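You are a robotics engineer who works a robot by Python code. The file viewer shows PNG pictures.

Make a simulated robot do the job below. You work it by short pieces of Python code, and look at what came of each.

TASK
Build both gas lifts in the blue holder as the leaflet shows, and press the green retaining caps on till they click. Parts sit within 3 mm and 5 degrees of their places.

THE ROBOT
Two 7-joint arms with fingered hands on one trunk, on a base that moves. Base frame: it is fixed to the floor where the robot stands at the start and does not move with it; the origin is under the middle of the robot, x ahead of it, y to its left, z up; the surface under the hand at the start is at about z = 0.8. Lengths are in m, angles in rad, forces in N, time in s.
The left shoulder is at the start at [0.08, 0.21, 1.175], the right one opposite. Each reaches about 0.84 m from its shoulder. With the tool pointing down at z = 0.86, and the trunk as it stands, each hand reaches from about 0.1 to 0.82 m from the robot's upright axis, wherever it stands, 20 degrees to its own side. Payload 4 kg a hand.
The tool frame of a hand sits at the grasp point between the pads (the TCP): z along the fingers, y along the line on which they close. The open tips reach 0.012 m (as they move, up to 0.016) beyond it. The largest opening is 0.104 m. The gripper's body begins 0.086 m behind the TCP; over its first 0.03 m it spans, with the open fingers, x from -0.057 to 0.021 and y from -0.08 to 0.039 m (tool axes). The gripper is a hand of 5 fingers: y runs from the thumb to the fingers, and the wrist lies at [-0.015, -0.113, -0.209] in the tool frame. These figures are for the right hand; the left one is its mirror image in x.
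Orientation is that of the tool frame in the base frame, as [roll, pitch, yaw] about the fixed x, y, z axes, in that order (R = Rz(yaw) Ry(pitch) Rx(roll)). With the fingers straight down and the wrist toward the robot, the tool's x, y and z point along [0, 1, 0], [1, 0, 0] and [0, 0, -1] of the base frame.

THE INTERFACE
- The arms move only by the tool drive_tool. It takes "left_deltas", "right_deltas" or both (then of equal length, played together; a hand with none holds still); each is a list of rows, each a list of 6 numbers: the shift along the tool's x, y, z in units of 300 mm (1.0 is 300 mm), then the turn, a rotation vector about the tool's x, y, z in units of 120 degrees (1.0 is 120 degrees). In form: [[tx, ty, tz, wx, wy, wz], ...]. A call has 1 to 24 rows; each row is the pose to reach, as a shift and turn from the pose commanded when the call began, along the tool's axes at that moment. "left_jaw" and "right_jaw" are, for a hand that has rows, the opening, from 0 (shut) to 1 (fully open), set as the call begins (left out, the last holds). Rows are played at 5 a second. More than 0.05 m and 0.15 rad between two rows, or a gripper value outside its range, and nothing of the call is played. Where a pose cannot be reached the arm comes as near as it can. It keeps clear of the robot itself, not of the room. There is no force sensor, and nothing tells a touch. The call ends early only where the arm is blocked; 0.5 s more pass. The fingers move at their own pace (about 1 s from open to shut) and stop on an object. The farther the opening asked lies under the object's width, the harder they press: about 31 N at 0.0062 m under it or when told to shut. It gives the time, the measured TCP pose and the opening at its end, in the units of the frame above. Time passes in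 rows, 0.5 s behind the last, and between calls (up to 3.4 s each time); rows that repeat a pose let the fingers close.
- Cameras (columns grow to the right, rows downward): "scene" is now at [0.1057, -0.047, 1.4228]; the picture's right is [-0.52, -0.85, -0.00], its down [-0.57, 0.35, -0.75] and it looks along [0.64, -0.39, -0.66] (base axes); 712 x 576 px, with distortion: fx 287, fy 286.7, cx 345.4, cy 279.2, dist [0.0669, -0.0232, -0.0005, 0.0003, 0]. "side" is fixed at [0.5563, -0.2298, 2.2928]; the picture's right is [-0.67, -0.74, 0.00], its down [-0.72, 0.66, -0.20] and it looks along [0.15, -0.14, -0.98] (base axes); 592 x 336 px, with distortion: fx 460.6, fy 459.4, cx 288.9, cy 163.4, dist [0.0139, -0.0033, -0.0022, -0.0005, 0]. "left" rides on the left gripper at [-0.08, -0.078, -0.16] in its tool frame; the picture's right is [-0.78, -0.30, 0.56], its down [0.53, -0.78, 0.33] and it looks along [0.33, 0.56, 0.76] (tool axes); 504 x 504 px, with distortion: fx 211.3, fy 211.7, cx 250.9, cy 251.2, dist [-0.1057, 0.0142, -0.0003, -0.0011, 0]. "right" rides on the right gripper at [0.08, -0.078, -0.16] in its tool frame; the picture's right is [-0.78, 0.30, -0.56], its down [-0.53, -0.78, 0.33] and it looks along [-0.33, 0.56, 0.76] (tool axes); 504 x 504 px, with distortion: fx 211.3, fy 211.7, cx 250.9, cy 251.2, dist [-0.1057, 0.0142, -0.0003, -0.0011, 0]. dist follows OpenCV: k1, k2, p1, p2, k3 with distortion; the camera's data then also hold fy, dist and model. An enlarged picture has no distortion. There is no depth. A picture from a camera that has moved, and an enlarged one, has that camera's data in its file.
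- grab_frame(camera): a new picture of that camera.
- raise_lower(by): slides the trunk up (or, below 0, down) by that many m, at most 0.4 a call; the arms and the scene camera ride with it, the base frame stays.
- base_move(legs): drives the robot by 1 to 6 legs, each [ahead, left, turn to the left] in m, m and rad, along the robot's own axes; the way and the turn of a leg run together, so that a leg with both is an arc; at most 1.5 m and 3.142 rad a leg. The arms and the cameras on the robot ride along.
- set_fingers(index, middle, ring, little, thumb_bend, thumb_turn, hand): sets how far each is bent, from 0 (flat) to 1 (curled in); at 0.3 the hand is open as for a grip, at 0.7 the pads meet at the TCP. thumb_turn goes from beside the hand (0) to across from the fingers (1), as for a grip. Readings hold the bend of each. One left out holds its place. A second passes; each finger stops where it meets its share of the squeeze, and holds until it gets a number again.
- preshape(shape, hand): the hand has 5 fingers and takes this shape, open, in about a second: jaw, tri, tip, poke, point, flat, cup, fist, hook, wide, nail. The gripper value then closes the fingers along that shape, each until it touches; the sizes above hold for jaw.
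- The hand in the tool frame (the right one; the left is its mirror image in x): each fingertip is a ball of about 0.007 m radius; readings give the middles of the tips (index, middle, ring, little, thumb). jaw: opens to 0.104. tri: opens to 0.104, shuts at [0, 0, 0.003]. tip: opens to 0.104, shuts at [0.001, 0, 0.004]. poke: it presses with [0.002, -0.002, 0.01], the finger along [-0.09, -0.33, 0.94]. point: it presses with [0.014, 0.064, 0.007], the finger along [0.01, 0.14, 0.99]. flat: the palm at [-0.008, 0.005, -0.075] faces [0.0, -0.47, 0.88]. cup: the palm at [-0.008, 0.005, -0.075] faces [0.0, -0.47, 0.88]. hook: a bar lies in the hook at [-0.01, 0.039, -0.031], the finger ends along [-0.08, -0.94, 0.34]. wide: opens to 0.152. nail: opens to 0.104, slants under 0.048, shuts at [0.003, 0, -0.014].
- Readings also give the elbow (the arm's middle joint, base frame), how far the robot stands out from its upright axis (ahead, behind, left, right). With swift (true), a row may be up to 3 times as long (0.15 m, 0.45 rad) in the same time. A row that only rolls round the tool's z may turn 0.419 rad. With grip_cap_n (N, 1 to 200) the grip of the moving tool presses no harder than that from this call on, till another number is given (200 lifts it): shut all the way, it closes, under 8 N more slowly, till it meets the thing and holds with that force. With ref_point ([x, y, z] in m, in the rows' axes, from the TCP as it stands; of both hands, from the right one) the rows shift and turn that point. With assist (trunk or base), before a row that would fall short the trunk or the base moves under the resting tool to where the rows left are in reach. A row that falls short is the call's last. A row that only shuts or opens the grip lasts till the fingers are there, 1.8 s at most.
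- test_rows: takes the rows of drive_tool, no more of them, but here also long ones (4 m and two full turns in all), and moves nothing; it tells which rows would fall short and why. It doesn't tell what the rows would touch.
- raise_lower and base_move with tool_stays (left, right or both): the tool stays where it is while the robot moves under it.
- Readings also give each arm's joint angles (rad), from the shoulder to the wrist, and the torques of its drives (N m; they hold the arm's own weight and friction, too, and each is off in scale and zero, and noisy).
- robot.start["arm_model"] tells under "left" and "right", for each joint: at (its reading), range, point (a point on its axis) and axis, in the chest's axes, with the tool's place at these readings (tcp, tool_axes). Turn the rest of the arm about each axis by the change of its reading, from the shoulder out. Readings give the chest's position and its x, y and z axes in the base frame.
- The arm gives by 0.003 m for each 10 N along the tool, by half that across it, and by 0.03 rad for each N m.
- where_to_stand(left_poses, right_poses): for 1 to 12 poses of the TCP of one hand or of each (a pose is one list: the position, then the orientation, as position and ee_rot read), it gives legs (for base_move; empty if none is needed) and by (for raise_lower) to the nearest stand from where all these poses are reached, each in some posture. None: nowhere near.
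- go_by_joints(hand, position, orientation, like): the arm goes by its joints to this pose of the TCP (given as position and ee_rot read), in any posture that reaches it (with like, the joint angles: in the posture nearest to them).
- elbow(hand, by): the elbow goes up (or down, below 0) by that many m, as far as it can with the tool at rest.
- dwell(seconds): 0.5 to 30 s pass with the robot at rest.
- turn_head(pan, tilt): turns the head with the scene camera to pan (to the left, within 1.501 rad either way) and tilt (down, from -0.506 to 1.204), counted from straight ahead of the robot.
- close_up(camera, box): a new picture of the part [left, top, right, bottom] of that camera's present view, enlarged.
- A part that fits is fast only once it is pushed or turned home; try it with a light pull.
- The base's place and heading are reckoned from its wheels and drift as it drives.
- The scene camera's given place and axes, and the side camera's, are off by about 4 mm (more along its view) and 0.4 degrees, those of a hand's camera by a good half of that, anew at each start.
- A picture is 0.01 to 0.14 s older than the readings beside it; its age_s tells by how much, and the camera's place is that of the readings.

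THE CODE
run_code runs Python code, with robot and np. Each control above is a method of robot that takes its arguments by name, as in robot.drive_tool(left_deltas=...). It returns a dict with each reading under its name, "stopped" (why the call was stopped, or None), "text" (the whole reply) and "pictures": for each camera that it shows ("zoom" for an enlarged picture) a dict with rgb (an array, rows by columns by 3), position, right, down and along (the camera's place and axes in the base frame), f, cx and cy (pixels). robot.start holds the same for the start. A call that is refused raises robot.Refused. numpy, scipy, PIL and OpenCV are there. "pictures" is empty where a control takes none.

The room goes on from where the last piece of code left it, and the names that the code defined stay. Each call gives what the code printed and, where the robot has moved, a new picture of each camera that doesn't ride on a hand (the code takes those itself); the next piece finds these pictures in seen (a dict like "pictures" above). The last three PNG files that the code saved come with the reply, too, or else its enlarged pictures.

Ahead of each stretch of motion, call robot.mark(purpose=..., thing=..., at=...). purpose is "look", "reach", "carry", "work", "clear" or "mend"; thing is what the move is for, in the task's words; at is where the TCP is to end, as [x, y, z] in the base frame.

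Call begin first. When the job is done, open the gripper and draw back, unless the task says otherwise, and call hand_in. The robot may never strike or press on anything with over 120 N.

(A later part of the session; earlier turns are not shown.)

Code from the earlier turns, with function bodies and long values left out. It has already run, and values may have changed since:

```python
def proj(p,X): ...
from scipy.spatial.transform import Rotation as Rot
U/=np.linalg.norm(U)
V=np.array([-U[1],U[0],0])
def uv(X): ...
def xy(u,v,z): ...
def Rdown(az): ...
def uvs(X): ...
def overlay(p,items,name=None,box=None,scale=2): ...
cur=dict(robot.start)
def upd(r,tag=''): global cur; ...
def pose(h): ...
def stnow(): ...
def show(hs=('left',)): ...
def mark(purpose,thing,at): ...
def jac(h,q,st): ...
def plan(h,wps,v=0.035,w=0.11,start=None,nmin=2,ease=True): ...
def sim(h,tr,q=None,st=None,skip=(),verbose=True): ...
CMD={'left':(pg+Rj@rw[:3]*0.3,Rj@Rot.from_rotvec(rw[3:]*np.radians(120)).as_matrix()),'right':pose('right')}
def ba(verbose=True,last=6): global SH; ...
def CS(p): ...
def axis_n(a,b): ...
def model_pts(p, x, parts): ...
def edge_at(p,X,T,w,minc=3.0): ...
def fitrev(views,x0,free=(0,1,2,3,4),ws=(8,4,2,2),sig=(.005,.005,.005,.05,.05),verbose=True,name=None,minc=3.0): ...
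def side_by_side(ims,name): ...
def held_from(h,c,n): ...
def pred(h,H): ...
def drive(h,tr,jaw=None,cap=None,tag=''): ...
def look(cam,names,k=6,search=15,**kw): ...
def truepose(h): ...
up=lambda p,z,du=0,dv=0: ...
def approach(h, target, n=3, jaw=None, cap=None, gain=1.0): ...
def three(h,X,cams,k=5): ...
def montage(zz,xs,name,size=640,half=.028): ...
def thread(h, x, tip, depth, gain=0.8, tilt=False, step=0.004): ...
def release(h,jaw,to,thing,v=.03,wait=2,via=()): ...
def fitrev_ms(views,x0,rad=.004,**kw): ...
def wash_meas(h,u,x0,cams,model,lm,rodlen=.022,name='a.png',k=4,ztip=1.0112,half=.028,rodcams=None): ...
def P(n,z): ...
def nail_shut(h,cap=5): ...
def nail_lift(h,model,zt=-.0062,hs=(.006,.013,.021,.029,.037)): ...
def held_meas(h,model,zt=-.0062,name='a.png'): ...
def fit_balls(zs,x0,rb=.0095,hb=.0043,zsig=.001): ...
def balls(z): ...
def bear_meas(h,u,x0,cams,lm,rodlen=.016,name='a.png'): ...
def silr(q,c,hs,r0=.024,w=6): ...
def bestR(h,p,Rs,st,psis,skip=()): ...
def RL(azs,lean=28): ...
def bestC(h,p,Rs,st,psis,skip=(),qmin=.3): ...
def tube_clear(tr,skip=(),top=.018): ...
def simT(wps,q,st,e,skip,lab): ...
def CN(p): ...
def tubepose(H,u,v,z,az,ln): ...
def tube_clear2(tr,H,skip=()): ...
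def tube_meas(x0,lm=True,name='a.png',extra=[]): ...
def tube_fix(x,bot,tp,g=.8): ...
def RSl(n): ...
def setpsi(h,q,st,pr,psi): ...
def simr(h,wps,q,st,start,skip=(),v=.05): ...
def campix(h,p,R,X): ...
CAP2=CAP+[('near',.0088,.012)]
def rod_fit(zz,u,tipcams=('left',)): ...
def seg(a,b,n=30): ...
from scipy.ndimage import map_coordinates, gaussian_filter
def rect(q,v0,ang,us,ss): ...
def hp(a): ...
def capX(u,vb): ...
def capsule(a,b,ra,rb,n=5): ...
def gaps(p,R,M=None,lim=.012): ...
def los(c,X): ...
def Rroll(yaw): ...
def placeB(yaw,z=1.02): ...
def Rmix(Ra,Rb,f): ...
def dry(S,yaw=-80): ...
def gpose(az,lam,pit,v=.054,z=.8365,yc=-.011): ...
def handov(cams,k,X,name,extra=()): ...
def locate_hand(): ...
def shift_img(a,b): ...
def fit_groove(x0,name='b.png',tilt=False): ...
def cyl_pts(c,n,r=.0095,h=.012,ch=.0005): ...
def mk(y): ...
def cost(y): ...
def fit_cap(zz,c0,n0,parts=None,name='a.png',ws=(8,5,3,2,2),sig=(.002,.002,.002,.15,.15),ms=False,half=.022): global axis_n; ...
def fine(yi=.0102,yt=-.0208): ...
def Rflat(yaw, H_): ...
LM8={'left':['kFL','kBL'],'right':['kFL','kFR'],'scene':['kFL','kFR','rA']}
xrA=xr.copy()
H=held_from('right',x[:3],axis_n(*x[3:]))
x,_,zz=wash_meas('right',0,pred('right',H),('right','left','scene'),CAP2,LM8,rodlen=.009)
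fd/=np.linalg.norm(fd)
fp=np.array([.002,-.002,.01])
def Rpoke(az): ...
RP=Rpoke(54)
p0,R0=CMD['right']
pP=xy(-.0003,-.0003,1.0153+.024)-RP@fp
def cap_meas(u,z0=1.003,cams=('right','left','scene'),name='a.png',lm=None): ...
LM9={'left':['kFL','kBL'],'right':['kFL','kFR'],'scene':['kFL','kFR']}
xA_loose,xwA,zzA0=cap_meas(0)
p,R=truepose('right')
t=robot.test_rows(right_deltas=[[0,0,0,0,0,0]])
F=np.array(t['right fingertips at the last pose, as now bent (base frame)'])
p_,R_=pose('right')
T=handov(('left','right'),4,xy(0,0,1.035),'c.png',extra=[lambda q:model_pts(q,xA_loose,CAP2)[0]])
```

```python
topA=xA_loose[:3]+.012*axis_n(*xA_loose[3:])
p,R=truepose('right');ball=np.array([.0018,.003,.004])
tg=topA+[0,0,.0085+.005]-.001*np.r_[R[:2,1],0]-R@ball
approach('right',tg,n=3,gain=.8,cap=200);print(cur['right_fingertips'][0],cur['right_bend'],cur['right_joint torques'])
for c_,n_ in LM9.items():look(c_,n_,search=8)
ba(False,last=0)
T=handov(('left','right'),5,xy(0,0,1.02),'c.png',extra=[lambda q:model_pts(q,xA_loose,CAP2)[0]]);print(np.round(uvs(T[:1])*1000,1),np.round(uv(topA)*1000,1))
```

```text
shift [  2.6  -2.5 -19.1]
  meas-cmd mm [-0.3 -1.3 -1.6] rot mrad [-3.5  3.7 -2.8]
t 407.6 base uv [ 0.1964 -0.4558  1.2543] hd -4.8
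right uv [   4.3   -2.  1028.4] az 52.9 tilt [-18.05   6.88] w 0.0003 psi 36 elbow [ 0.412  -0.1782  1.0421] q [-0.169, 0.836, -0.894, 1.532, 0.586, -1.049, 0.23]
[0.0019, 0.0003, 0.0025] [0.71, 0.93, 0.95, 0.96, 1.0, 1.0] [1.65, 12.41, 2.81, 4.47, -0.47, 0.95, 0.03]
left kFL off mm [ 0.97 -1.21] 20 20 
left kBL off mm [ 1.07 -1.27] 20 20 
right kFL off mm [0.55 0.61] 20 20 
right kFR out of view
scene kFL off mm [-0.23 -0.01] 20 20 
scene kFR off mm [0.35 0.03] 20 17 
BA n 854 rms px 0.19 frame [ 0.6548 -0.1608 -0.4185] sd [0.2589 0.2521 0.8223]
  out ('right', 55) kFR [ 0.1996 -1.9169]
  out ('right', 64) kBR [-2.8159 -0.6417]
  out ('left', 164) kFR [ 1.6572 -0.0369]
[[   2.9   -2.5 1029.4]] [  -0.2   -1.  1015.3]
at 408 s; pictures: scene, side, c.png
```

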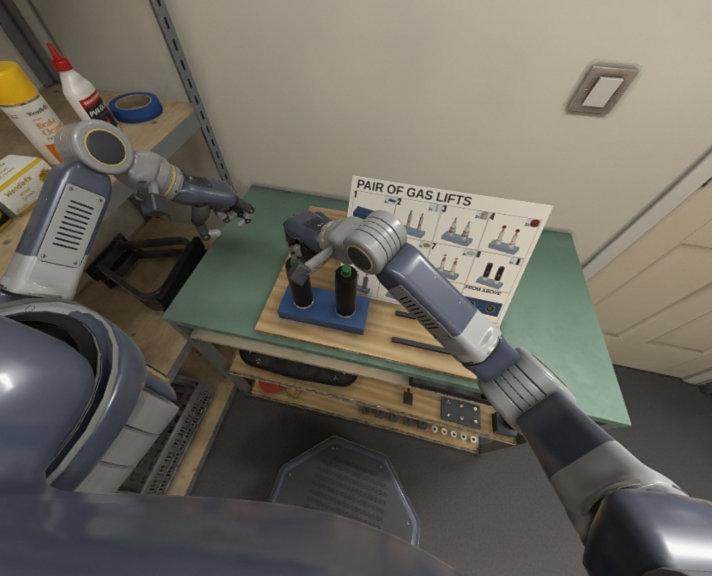

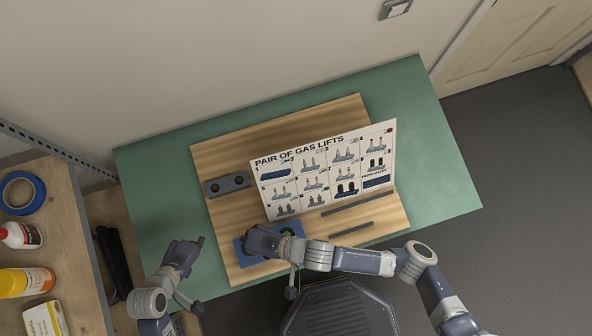

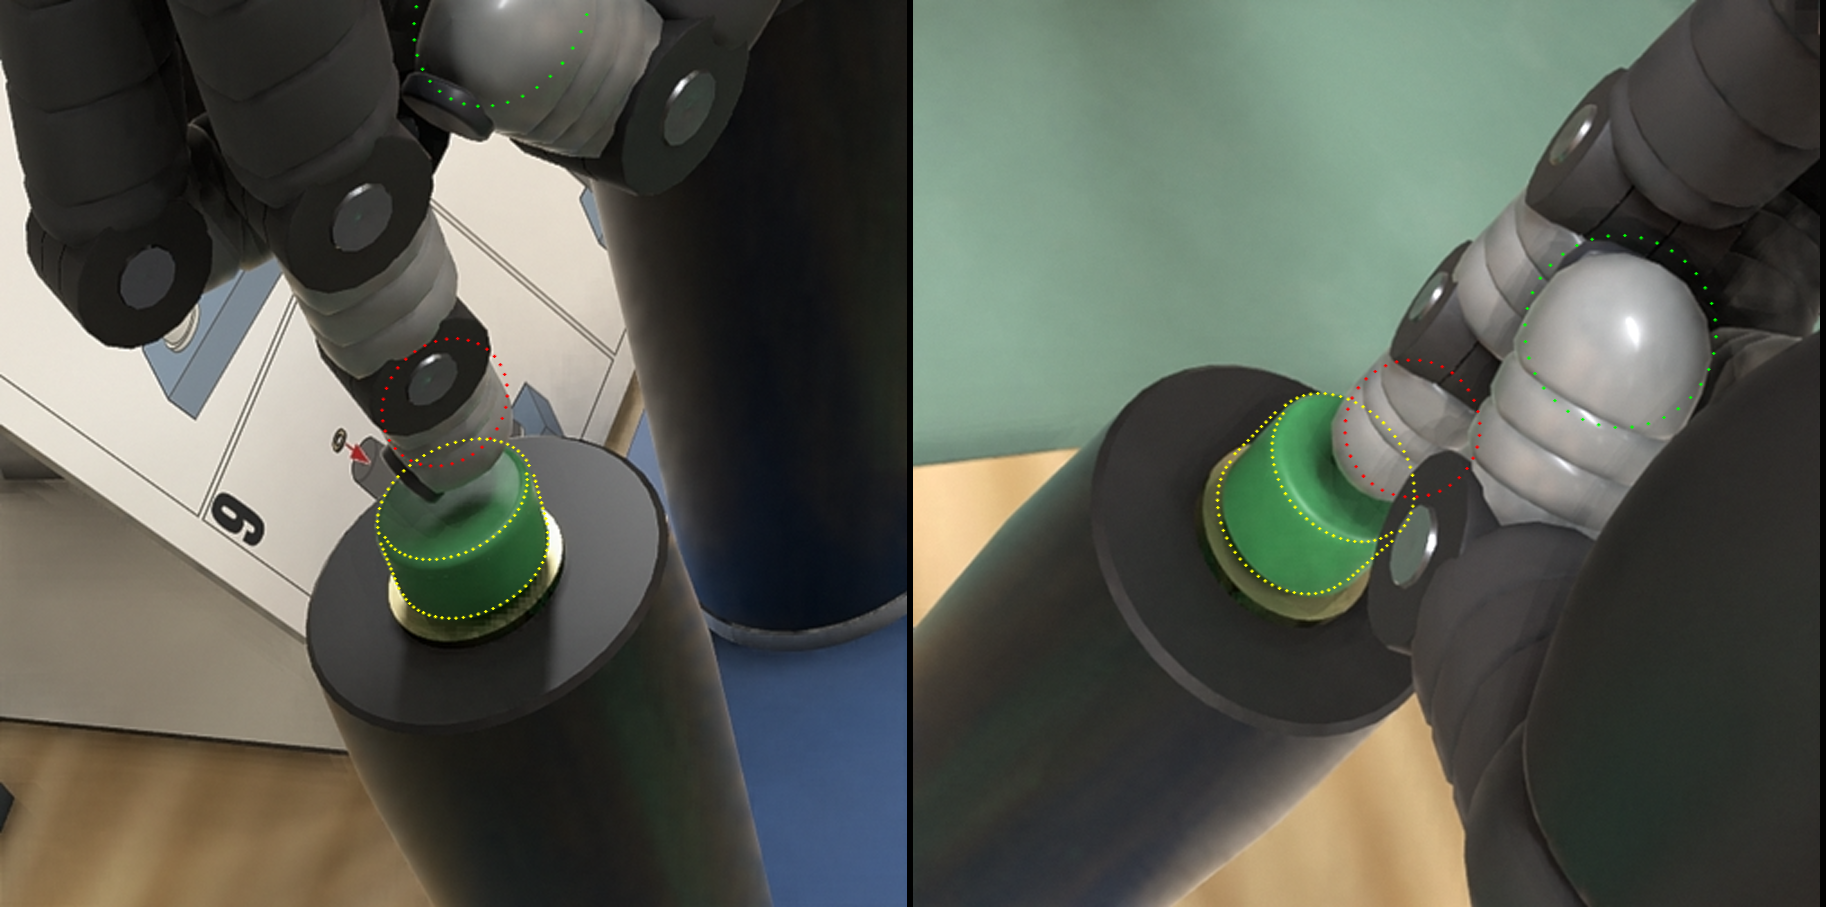

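```python
pc,Rc=CMD['right'];pfreeA=(pc.copy(),Rc);zfree=pose('right')[0][2];tq0=np.array(cur['right_joint torques'])
drive('right',[(up(pc,-dz,-.0011,.0006),Rc) for dz in (.003,.0065,.010,.013,.015)]);show(('right',))
def force(tq0):
    p0,R0_,J=jac('right',np.array(cur['right_joint angles']),stnow());dt=np.array(cur['right_joint torques'])-tq0
    F=np.linalg.lstsq(J[:3].T,dt,rcond=None)[0];return np.round([F@U,F@V,F[2]],1)
print(cur['right_fingertips'][0],cur['right_bend'],'moved',round((zfree-pose('right')[0][2])*1000,1),'F',force(tq0))
x,xw,zz=cap_meas(0,z0=1.002,cams=('right','left'))
```

```text
meas-cmd mm [-1.7 -0.7  8.7] rot mrad [ 4.7 -4.1 -0.8]
t 408.8 base uv [ 0.1964 -0.4558  1.2541] hd -4.8
right uv [   1.8   -0.8 1023.7] az 53.0 tilt [-18.64   7.05] w 0.0003 psi 35 elbow [ 0.4115 -0.1868  1.0405] q [-0.169, 0.817, -0.897, 1.522, 0.574, -1.016, 0.22]
[0.0012, 0.0006, 0.0034] [0.71, 0.93, 0.95, 0.96, 1.0, 1.0] moved 4.7 F [ -1.1   0.8 -11.9]
left kFL off mm [-0.61  0.37] 20 20 
left kBL off mm [-0.38  0.29] 20 20 
right kFL off mm [-0.77  0.72] 20 20 
right kFR out of view
scene kFL off mm [-0.28 -0.06] 20 20 
scene kFR off mm [ 0.37 -0.01] 20 17 
BA n 859 rms px 0.20 frame [ 0.6548 -0.1608 -0.4185] sd [0.2579 0.2501 0.8208]
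  out ('right', 55) kFR [ 0.2004 -1.911 ]
  out ('right', 64) kBR [-2.8137 -0.6412]
  out ('left', 164) kFR [ 1.6606 -0.0396]
rev [  -0.52    0.08 1000.69] tilt deg [0. 0.] inl 58 of 120
rev [ -1.27  -1.37 999.76] tilt deg [-2.77 10.48] inl 69 of 220
gap cap-washer mm -2.93
at 409 s; pictures: scene, side, a.png
```

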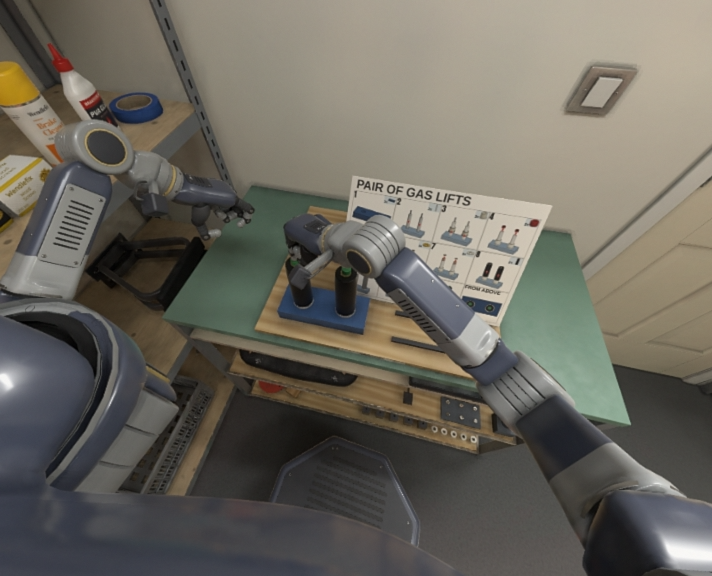

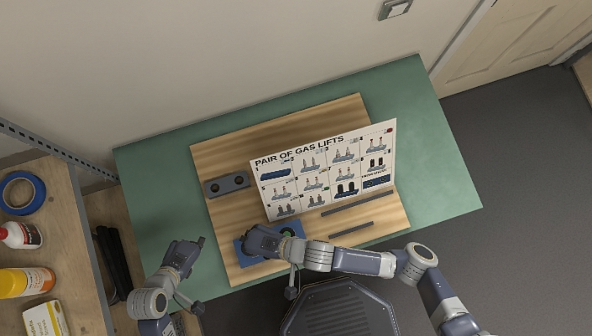

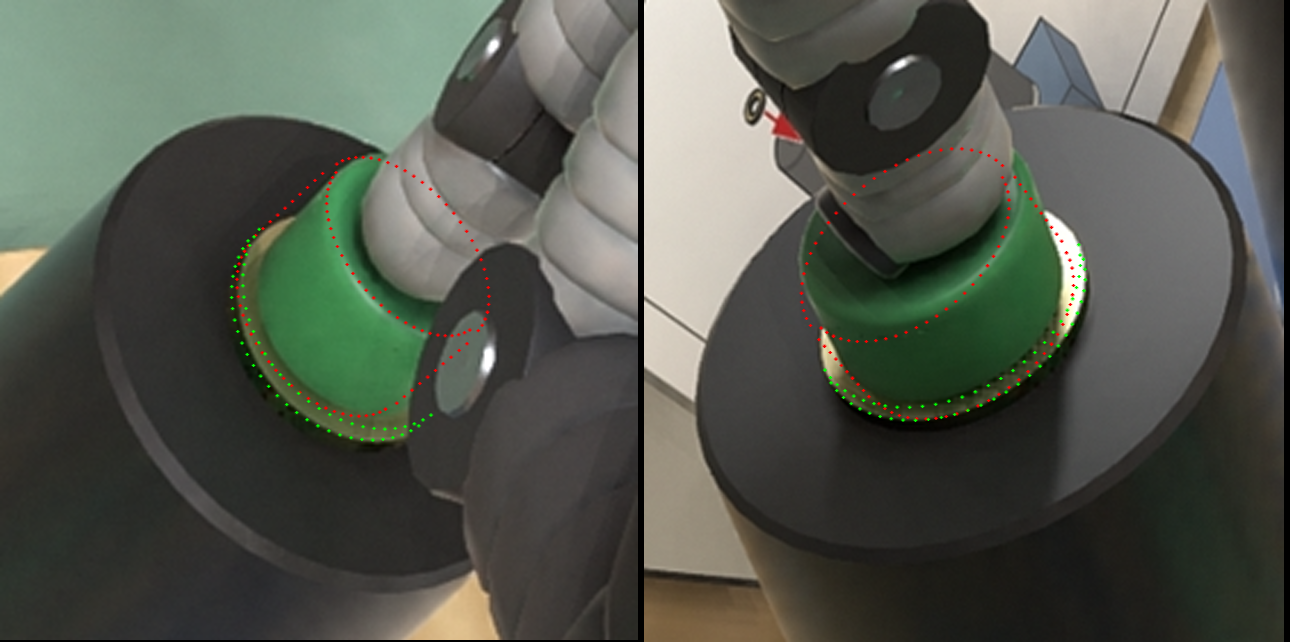

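```python
WN=[('near',.011,.002),('near',.011,0)]
def gap_fit(zz,u,name='a.png',vsel=None):
    best=None
    for z0 in (1.0005,1.0015,1.0025,1.0035):
        x=fitrev_ms([(CS(z),CAP2) for z in zz],np.r_[xy(u,-.0003,z0),0,0],rad=.0012,ws=(4,3,2,2),free=(0,1,2),verbose=False);sc=0
        for z in zz:
            q=CS(z);X,T_=model_pts(q,x,CAP2);e,nr,ok=edge_at(q,X,T_,2);sc+=(ok&(abs(((proj(q,X)-e)*nr).sum(1))<.7)).sum()
        if best is None or sc>best[0]:best=(sc,x)
    x=best[1];xw=fitrev([(CS(z),WN) for z in zz],np.r_[x[:2],.999,0,0],free=(0,1,2),ws=(4,3,2),sig=(.001,.001,.0007,.1,.1),verbose=False)
    print('cap',np.round(uv(x[:3])*1000,2),'inl',best[0],'washer',np.round(uv(xw[:3])*1000,2),'gap mm',round((x[2]-xw[2]-.002)*1000,2))
    montage(zz,[(x,CAP2),(xw,WN)],name,half=.022);return x,xw
x,xw=gap_fit(zz,0)
gap_fit(zzA0[:2],0,'b.png');
```

```text
cap [  -0.42   -0.04 1002.19] inl 63 washer [ -0.61   0.02 998.89] gap mm 1.3
cap [  -0.32   -0.86 1003.2 ] inl 116 washer [ -0.18  -0.37 998.98] gap mm 2.22
at 409 s; pictures: a.png, b.png
```

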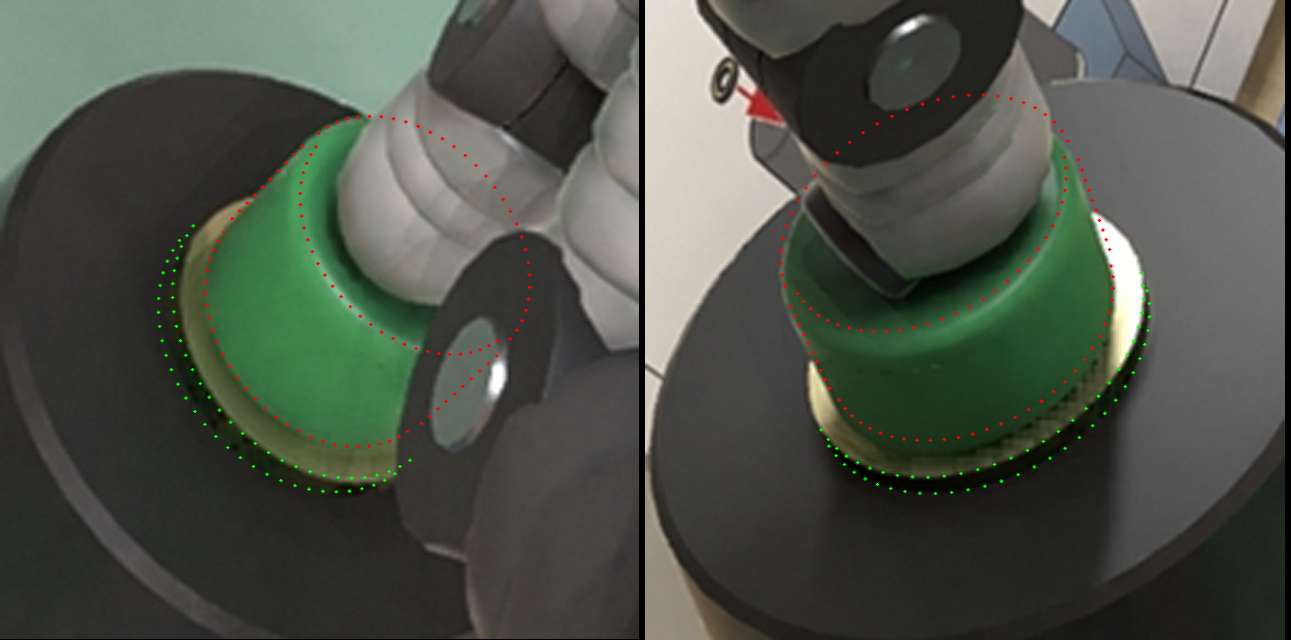

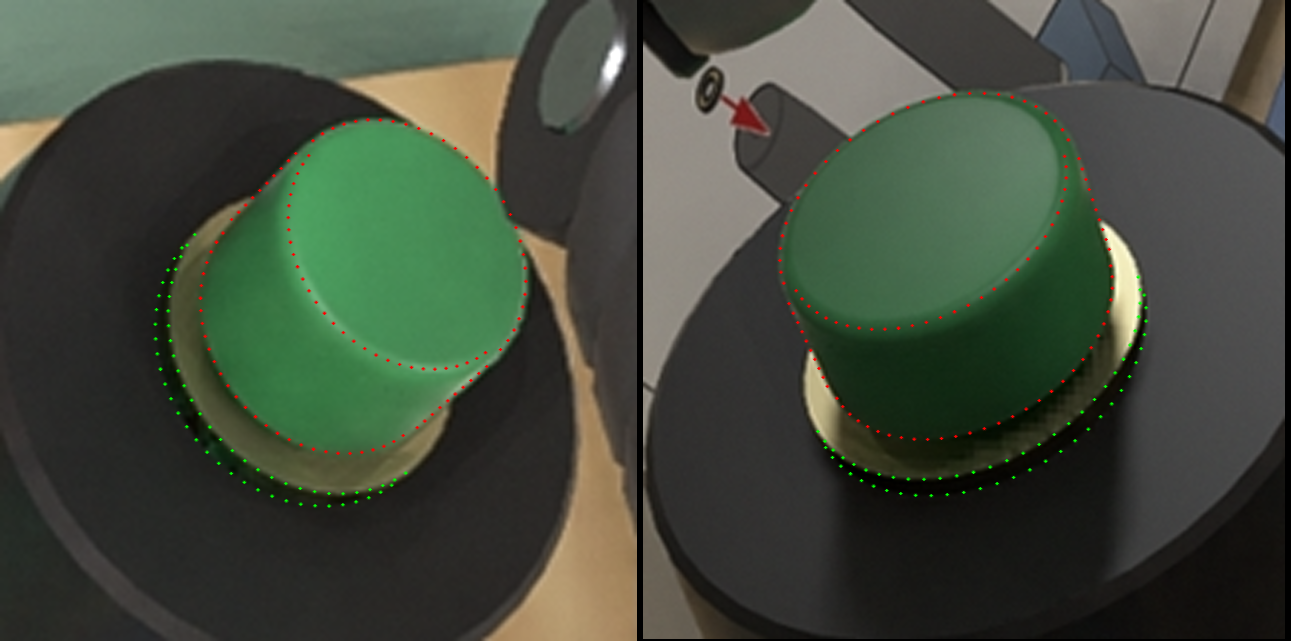

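```python
zzA1=zz
pc,Rc=CMD['right']
drive('right',[(up(pc,-dz,.0003,0),Rc) for dz in (.003,.005)]);show(('right',))
print(cur['right_fingertips'][0],cur['right_bend'],'moved',round((zfree-pose('right')[0][2])*1000,1),'F',force(tq0))
for c_,n_ in LM9.items():look(c_,n_,search=8)
ba(False,last=0)
zz=three('right',xy(0,0,1.008),('right','left'),4);zzA2=zz
x,xw=gap_fit(zz,0)
def strip(zl,u,name):
    ims=[]
    for z in zl:
        q=CS(z);c=xy(u,0,1.005);hp_=.02*q['f']/((c-q['position'])@q['along']);cc=proj(q,c)[0]
        im=overlay(q,[],box=(cc[0]-hp_,cc[1]-hp_,cc[0]+hp_,cc[1]+hp_),scale=620/2/hp_);ims.append(np.clip(255*(im/255.)**.65,0,255).astype('u1'))
    side_by_side(ims,name)
strip([zzA0[1],zzA1[1],zzA2[1]],0,'b.png')
```

```text
meas-cmd mm [-2.4 -0.3 11.9] rot mrad [  8.4 -12.3  -0.6]
t 409.7 base uv [ 0.1964 -0.4558  1.2553] hd -4.8
right uv [   1.4   -0.4 1021.9] az 53.0 tilt [-19.     7.37] w 0.0003 psi 35 elbow [ 0.41   -0.185   1.0381] q [-0.168, 0.808, -0.899, 1.522, 0.569, -1.002, 0.216]
[0.0019, -0.0002, 0.0032] [0.71, 0.93, 0.95, 0.96, 1.0, 1.0] moved 6.5 F [ -1.6   0.6 -20.4]
left kFL off mm [-0.6  0.4] 20 20 
left kBL off mm [-0.36  0.34] 20 20 
right kFL off mm [-1.18  1.27] 20 20 
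right kFR out of view
scene kFL off mm [-0.26  0.02] 20 20 
scene kFR off mm [0.48 0.11] 20 18 
BA n 864 rms px 0.20 frame [ 0.6548 -0.1608 -0.4185] sd [0.257  0.2483 0.8193]
  out ('right', 55) kFR [ 0.2012 -1.905 ]
  out ('right', 64) kBR [-2.8119 -0.6406]
  out ('left', 164) kFR [ 1.6637 -0.0429]
cap [  -0.95   -0.05 1001.83] inl 65 washer [ -0.95  -0.23 999.05] gap mm 0.78
at 410 s; pictures: scene, side, a.png, b.png
```

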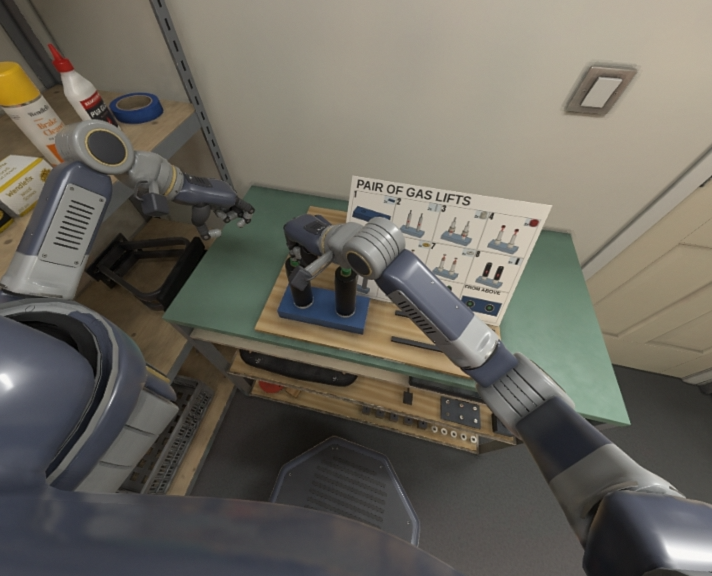

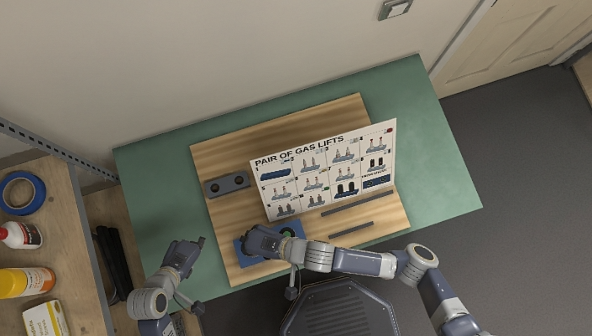

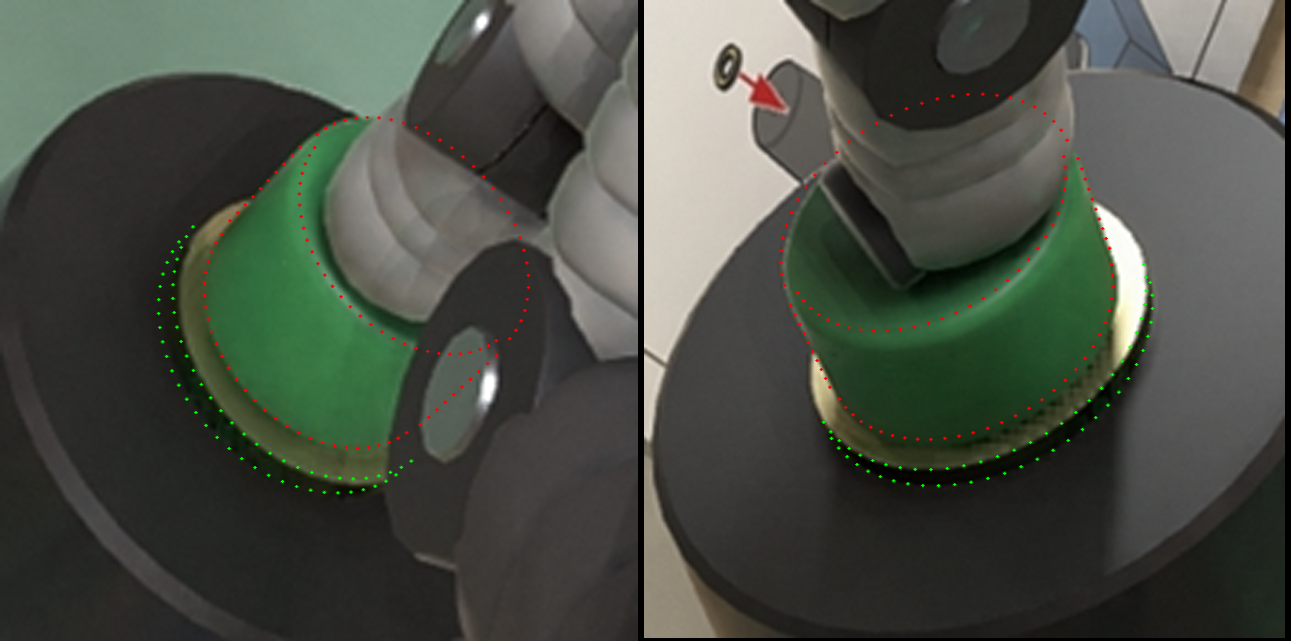

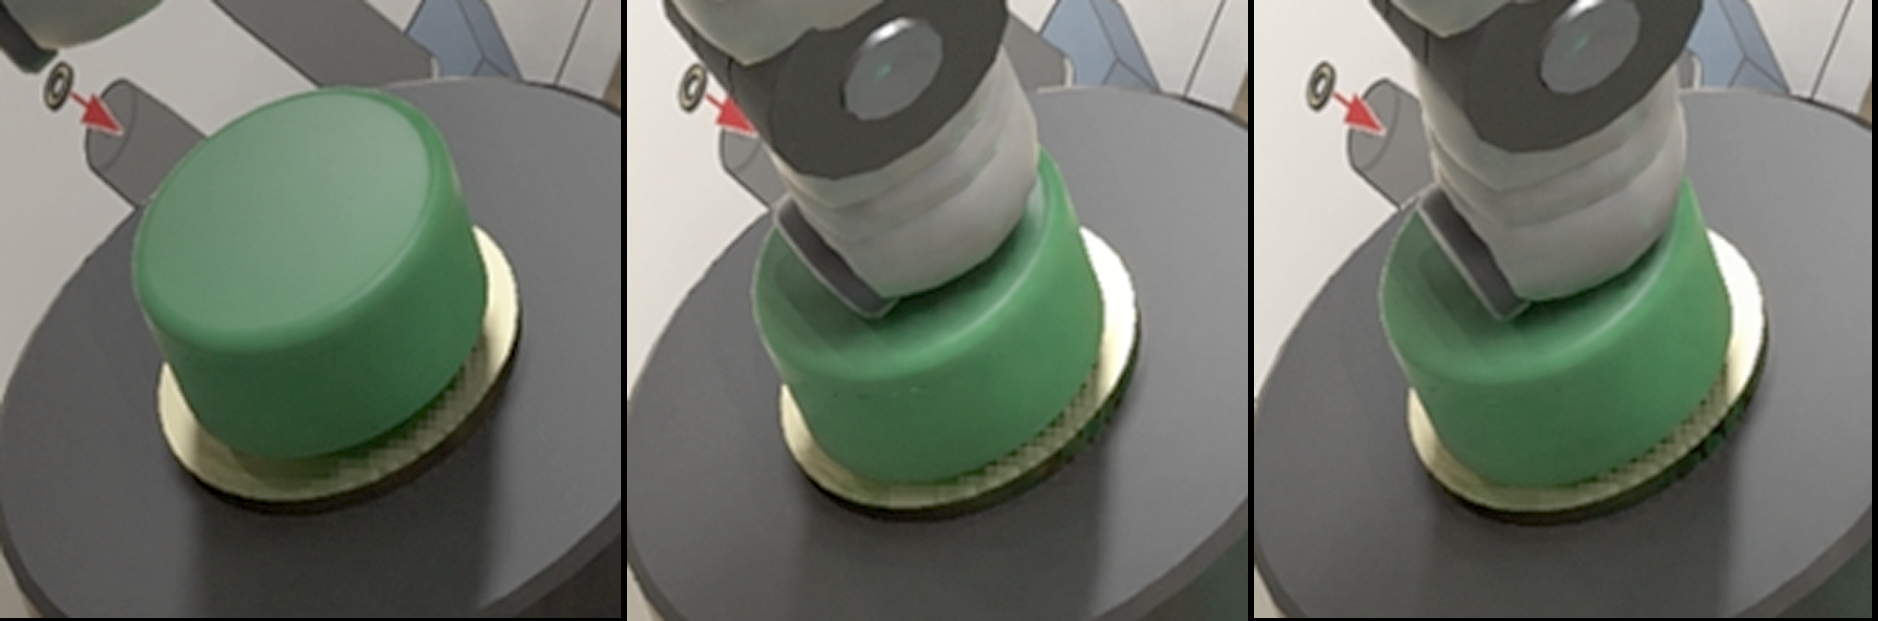

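```python
pc,Rc=CMD['right'];pHB=up(pfreeA[0],.0015,.1101-.0011,.0009)
mark('work','first green retaining cap',pHB-[0,0,.006])
tr=[(up(pc,.010),Rc),(up(pc,.022),Rc)];tr+=plan('right',[(up(pHB,.018,-.08,0),Rc),(up(pHB,.018,-.025,0),Rc),(pHB,Rc)],v=.035,start=tr[-1]);sim('right',tr,skip=('A','B'))
drive('right',tr);show(('right',));print(cur['right_fingertips'][0])
for c_,n_ in LM9.items():look(c_,n_,search=8)
ba(False,last=0)
zzA3=three('right',xy(0,0,1.008),('right','left','scene'),6);xA,xwA=gap_fit(zzA3,0)
zzB0=three('right',xy(.11,0,1.008),('right','left','scene'),4);xB,xwB=gap_fit(zzB0,.1098,'b.png')
T=handov(('left','right'),5,xy(.11,0,1.02),'c.png',extra=[lambda q:model_pts(q,xB,CAP2)[0]]);print(np.round(uvs(T[:1])*1000,1))
```

```text
rows 7 err 0.0000 lim 0.81 psi 30 q [ 0.16  0.69 -0.89  1.76  0.74 -1.16 -0.01] {}
  meas-cmd mm [-0.6 -1.7 -0.8] rot mrad [-2.5  2.   4.1]
t 411.6 base uv [ 0.1964 -0.4558  1.2532] hd -4.8
right uv [ 113.    -1.5 1030.7] az 53.3 tilt [-18.18   6.82] w 0.0003 psi 30 elbow [ 0.4691 -0.2245  1.0125] q [0.164, 0.688, -0.894, 1.765, 0.749, -1.162, -0.016]
[0.0019, -0.0002, 0.0032]
left kFL off mm [ 1.52 -0.33] 20 20 
left kBL off mm [ 1.75 -0.12] 20 20 
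right kFL off mm [0.88 0.14] 18 20 
right kFR off mm [0.48 0.5 ] 20 20 
scene kFL off mm [-0.21 -0.02] 20 20 
scene kFR off mm [0.19 0.02] 20 13 
BA n 870 rms px 0.20 frame [ 0.6548 -0.1608 -0.4185] sd [0.2559 0.2468 0.8182]
  out ('right', 55) kFR [ 0.208  -1.9104]
  out ('right', 64) kBR [-2.8083 -0.6333]
  out ('left', 164) kFR [ 1.6642 -0.0486]
cap [  -0.33   -0.45 1002.25] inl 146 washer [ -0.37   0.05 998.79] gap mm 1.46
cap [ 109.42   -0.07 1002.69] inl 107 washer [108.88  -0.3  998.79] gap mm 1.91
[[ 111.2   -1.9 1028.5]]
at 412 s; pictures: scene, side, a.png, b.png, c.png
```

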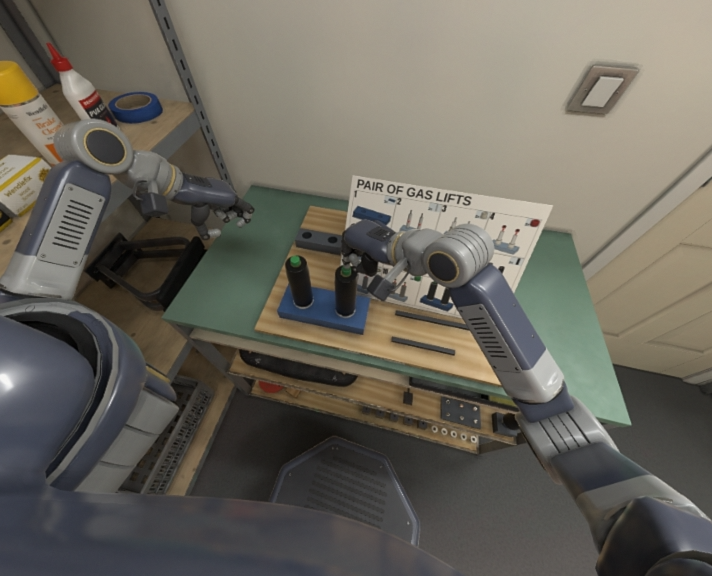

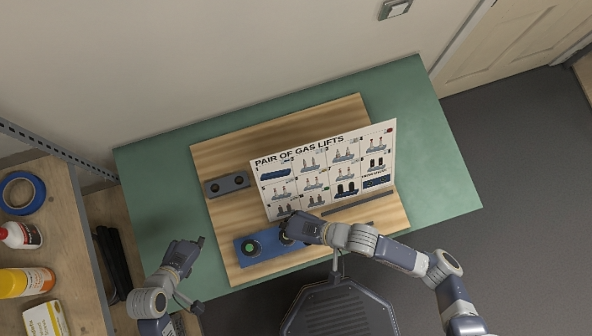

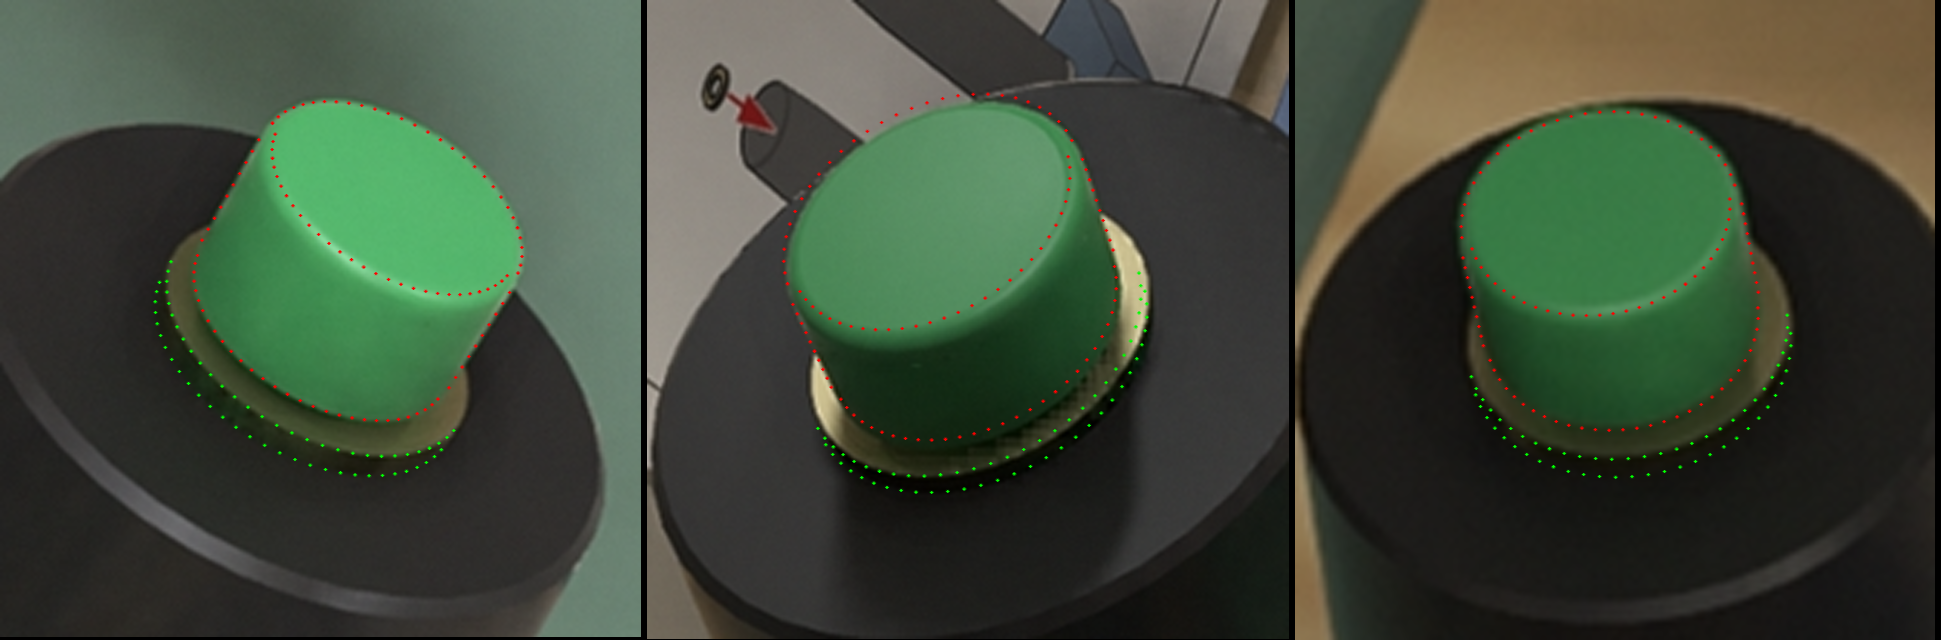

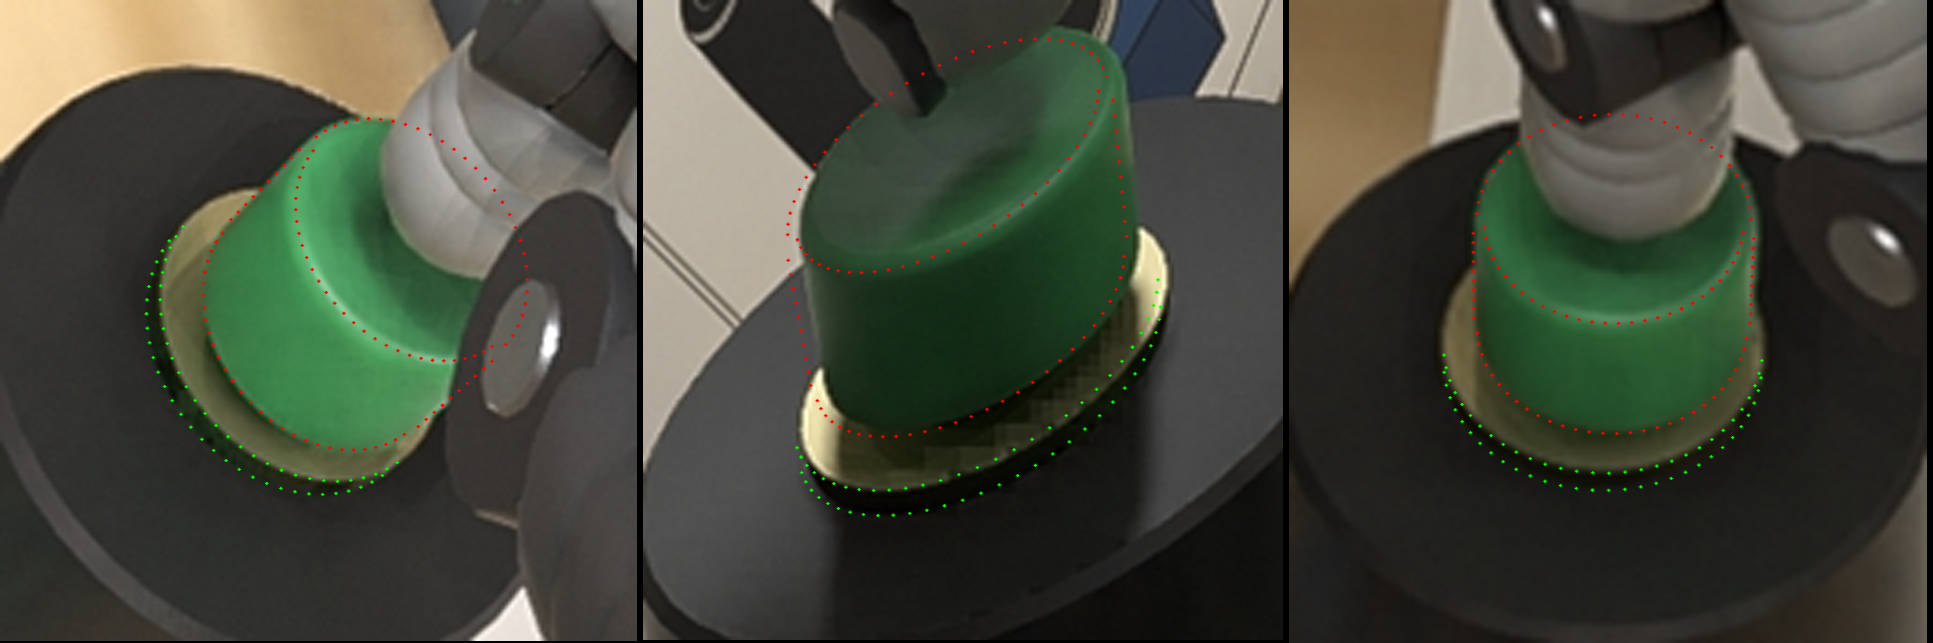

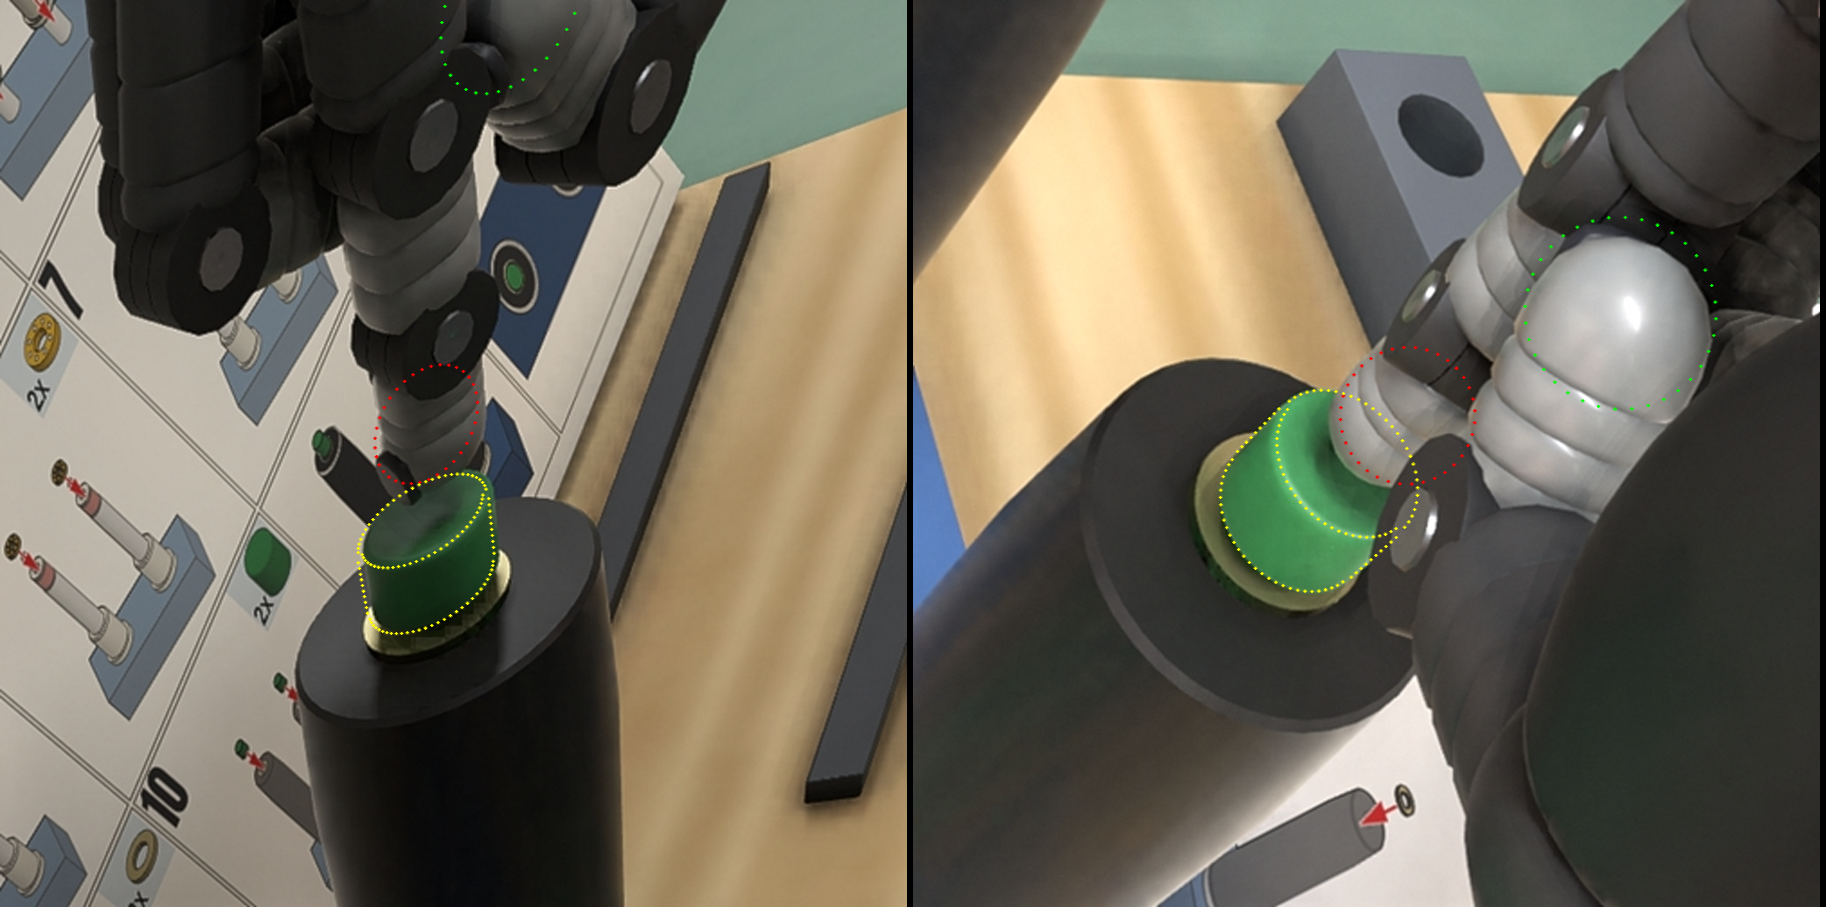

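```python
def gap1(z,u):
    # one camera: washer at its known height, cap on the washer's axis with its height free
    q=CS(z);xw=fitrev_ms([(q,WN)],np.r_[xy(u,0,.999),0,0],rad=.0008,free=(0,1),ws=(4,3,2),verbose=False);best=[]
    im=np.asarray(q['rgb'],float);G=(im[...,1]-(im[...,0]+im[...,2])/2)/(im.mean(2)+15)
    for dz in np.arange(-.001,.0041,.0001):
        x=np.r_[xw[:2],xw[2]+.002+dz,0,0];X,T_=model_pts(q,x,[('near',.0093,.0002),('far',.0093,.0117)]);px=proj(q,X);d=px-proj(q,x[:3]+[0,0,.006])[0];d/=np.linalg.norm(d,axis=1)[:,None]
        f=lambda P_:map_coordinates(G,[P_[:,1],P_[:,0]],order=1);s=f(px-1.2*d)-f(px+1.2*d);best.append((s[8:22].mean(),s[38:52].mean(),dz))
    b=np.array(best);return np.round([b[b[:,0].argmax(),2]*1000,b[b[:,1].argmax(),2]*1000],1)
for nm,zl in (('loose',zzA0[:2]),('30N',zzA1),('45N',zzA2),('released',zzA3)):print(nm,[(z['cam'],gap1(z,0).tolist()) for z in zl])
print('B loose',[(z['cam'],gap1(z,.1095).tolist()) for z in zzB0])
strip([zzA0[1],zzA2[1],zzA3[1]],0,'b.png')
```

```text
loose [('right', [1.1, 1.8]), ('left', [0.5, 2.0])]
30N [('right', [0.6, -0.2]), ('left', [-0.5, 0.8])]
45N [('right', [0.4, 4.0]), ('left', [-0.4, 0.3])]
released [('right', [0.6, 1.4]), ('left', [-0.2, 0.7]), ('scene', [0.7, 1.6])]
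B loose [('right', [1.2, 1.1]), ('left', [3.2, 2.4]), ('scene', [1.7, 1.6])]
at 412 s; pictures: b.png
```

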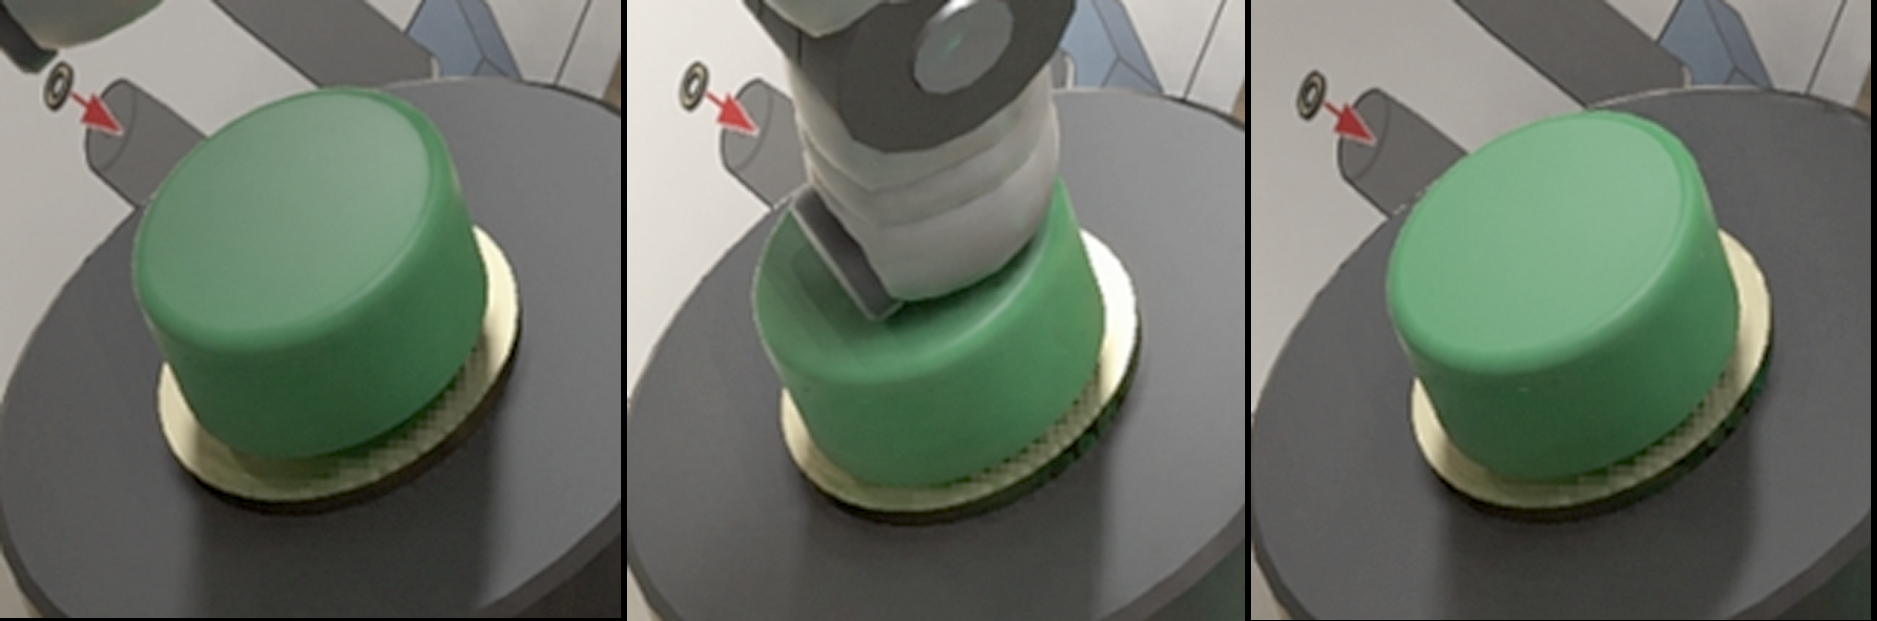

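```python
pc,Rc=CMD['right'];pfreeB=(pc.copy(),Rc);zfree=pose('right')[0][2];tq0=np.array(cur['right_joint torques'])
drive('right',[(up(pc,-dz,-.0003,.0005),Rc) for dz in (.003,.007,.011,.015,.0185,.0205)]);show(('right',))
print(cur['right_fingertips'][0],'moved',round((zfree-pose('right')[0][2])*1000,1),'F',force(tq0))
for c_,n_ in LM9.items():look(c_,n_,search=8)
ba(False,last=0)
zzB1=three('right',xy(.11,0,1.008),('right','left','scene'),4)
print('B pressed',[(z['cam'],gap1(z,.1095).tolist()) for z in zzB1])
strip([zzB0[1],zzB1[1],zzB1[2]],.1095,'b.png')
```

```text
meas-cmd mm [-1.   0.5 12.9] rot mrad [  8.1 -19.5   4.9]
t 413.1 base uv [ 0.1964 -0.4558  1.2545] hd -4.8
right uv [ 112.3    1.2 1023.9] az 53.4 tilt [-19.18   7.62] w 0.0003 psi 29 elbow [ 0.4701 -0.2348  1.0087] q [0.175, 0.653, -0.899, 1.752, 0.742, -1.117, -0.052]
[0.0019, 0.003, 0.0034] moved 6.8 F [ -1.7  -0.1 -21.3]
left kFL off mm [0.83 0.89] 20 20 
left kBL off mm [0.92 1.2 ] 20 20 
right kFL off mm [-1.05  0.42] 18 20 
right kFR off mm [-0.51  0.56] 20 20 
scene kFL off mm [-0.27 -0.03] 20 20 
scene kFR off mm [0.31 0.08] 20 13 
BA n 876 rms px 0.20 frame [ 0.6547 -0.1608 -0.4185] sd [0.2549 0.2454 0.8172]
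  out ('right', 55) kFR [ 0.211 -1.909]
  out ('right', 64) kBR [-2.809  -0.6293]
  out ('left', 164) kFR [ 1.6646 -0.0545]
B pressed [('right', [0.5, 3.8]), ('left', [-0.7, 2.4]), ('scene', [0.8, 0.6])]
at 413 s; pictures: scene, side, b.png
```

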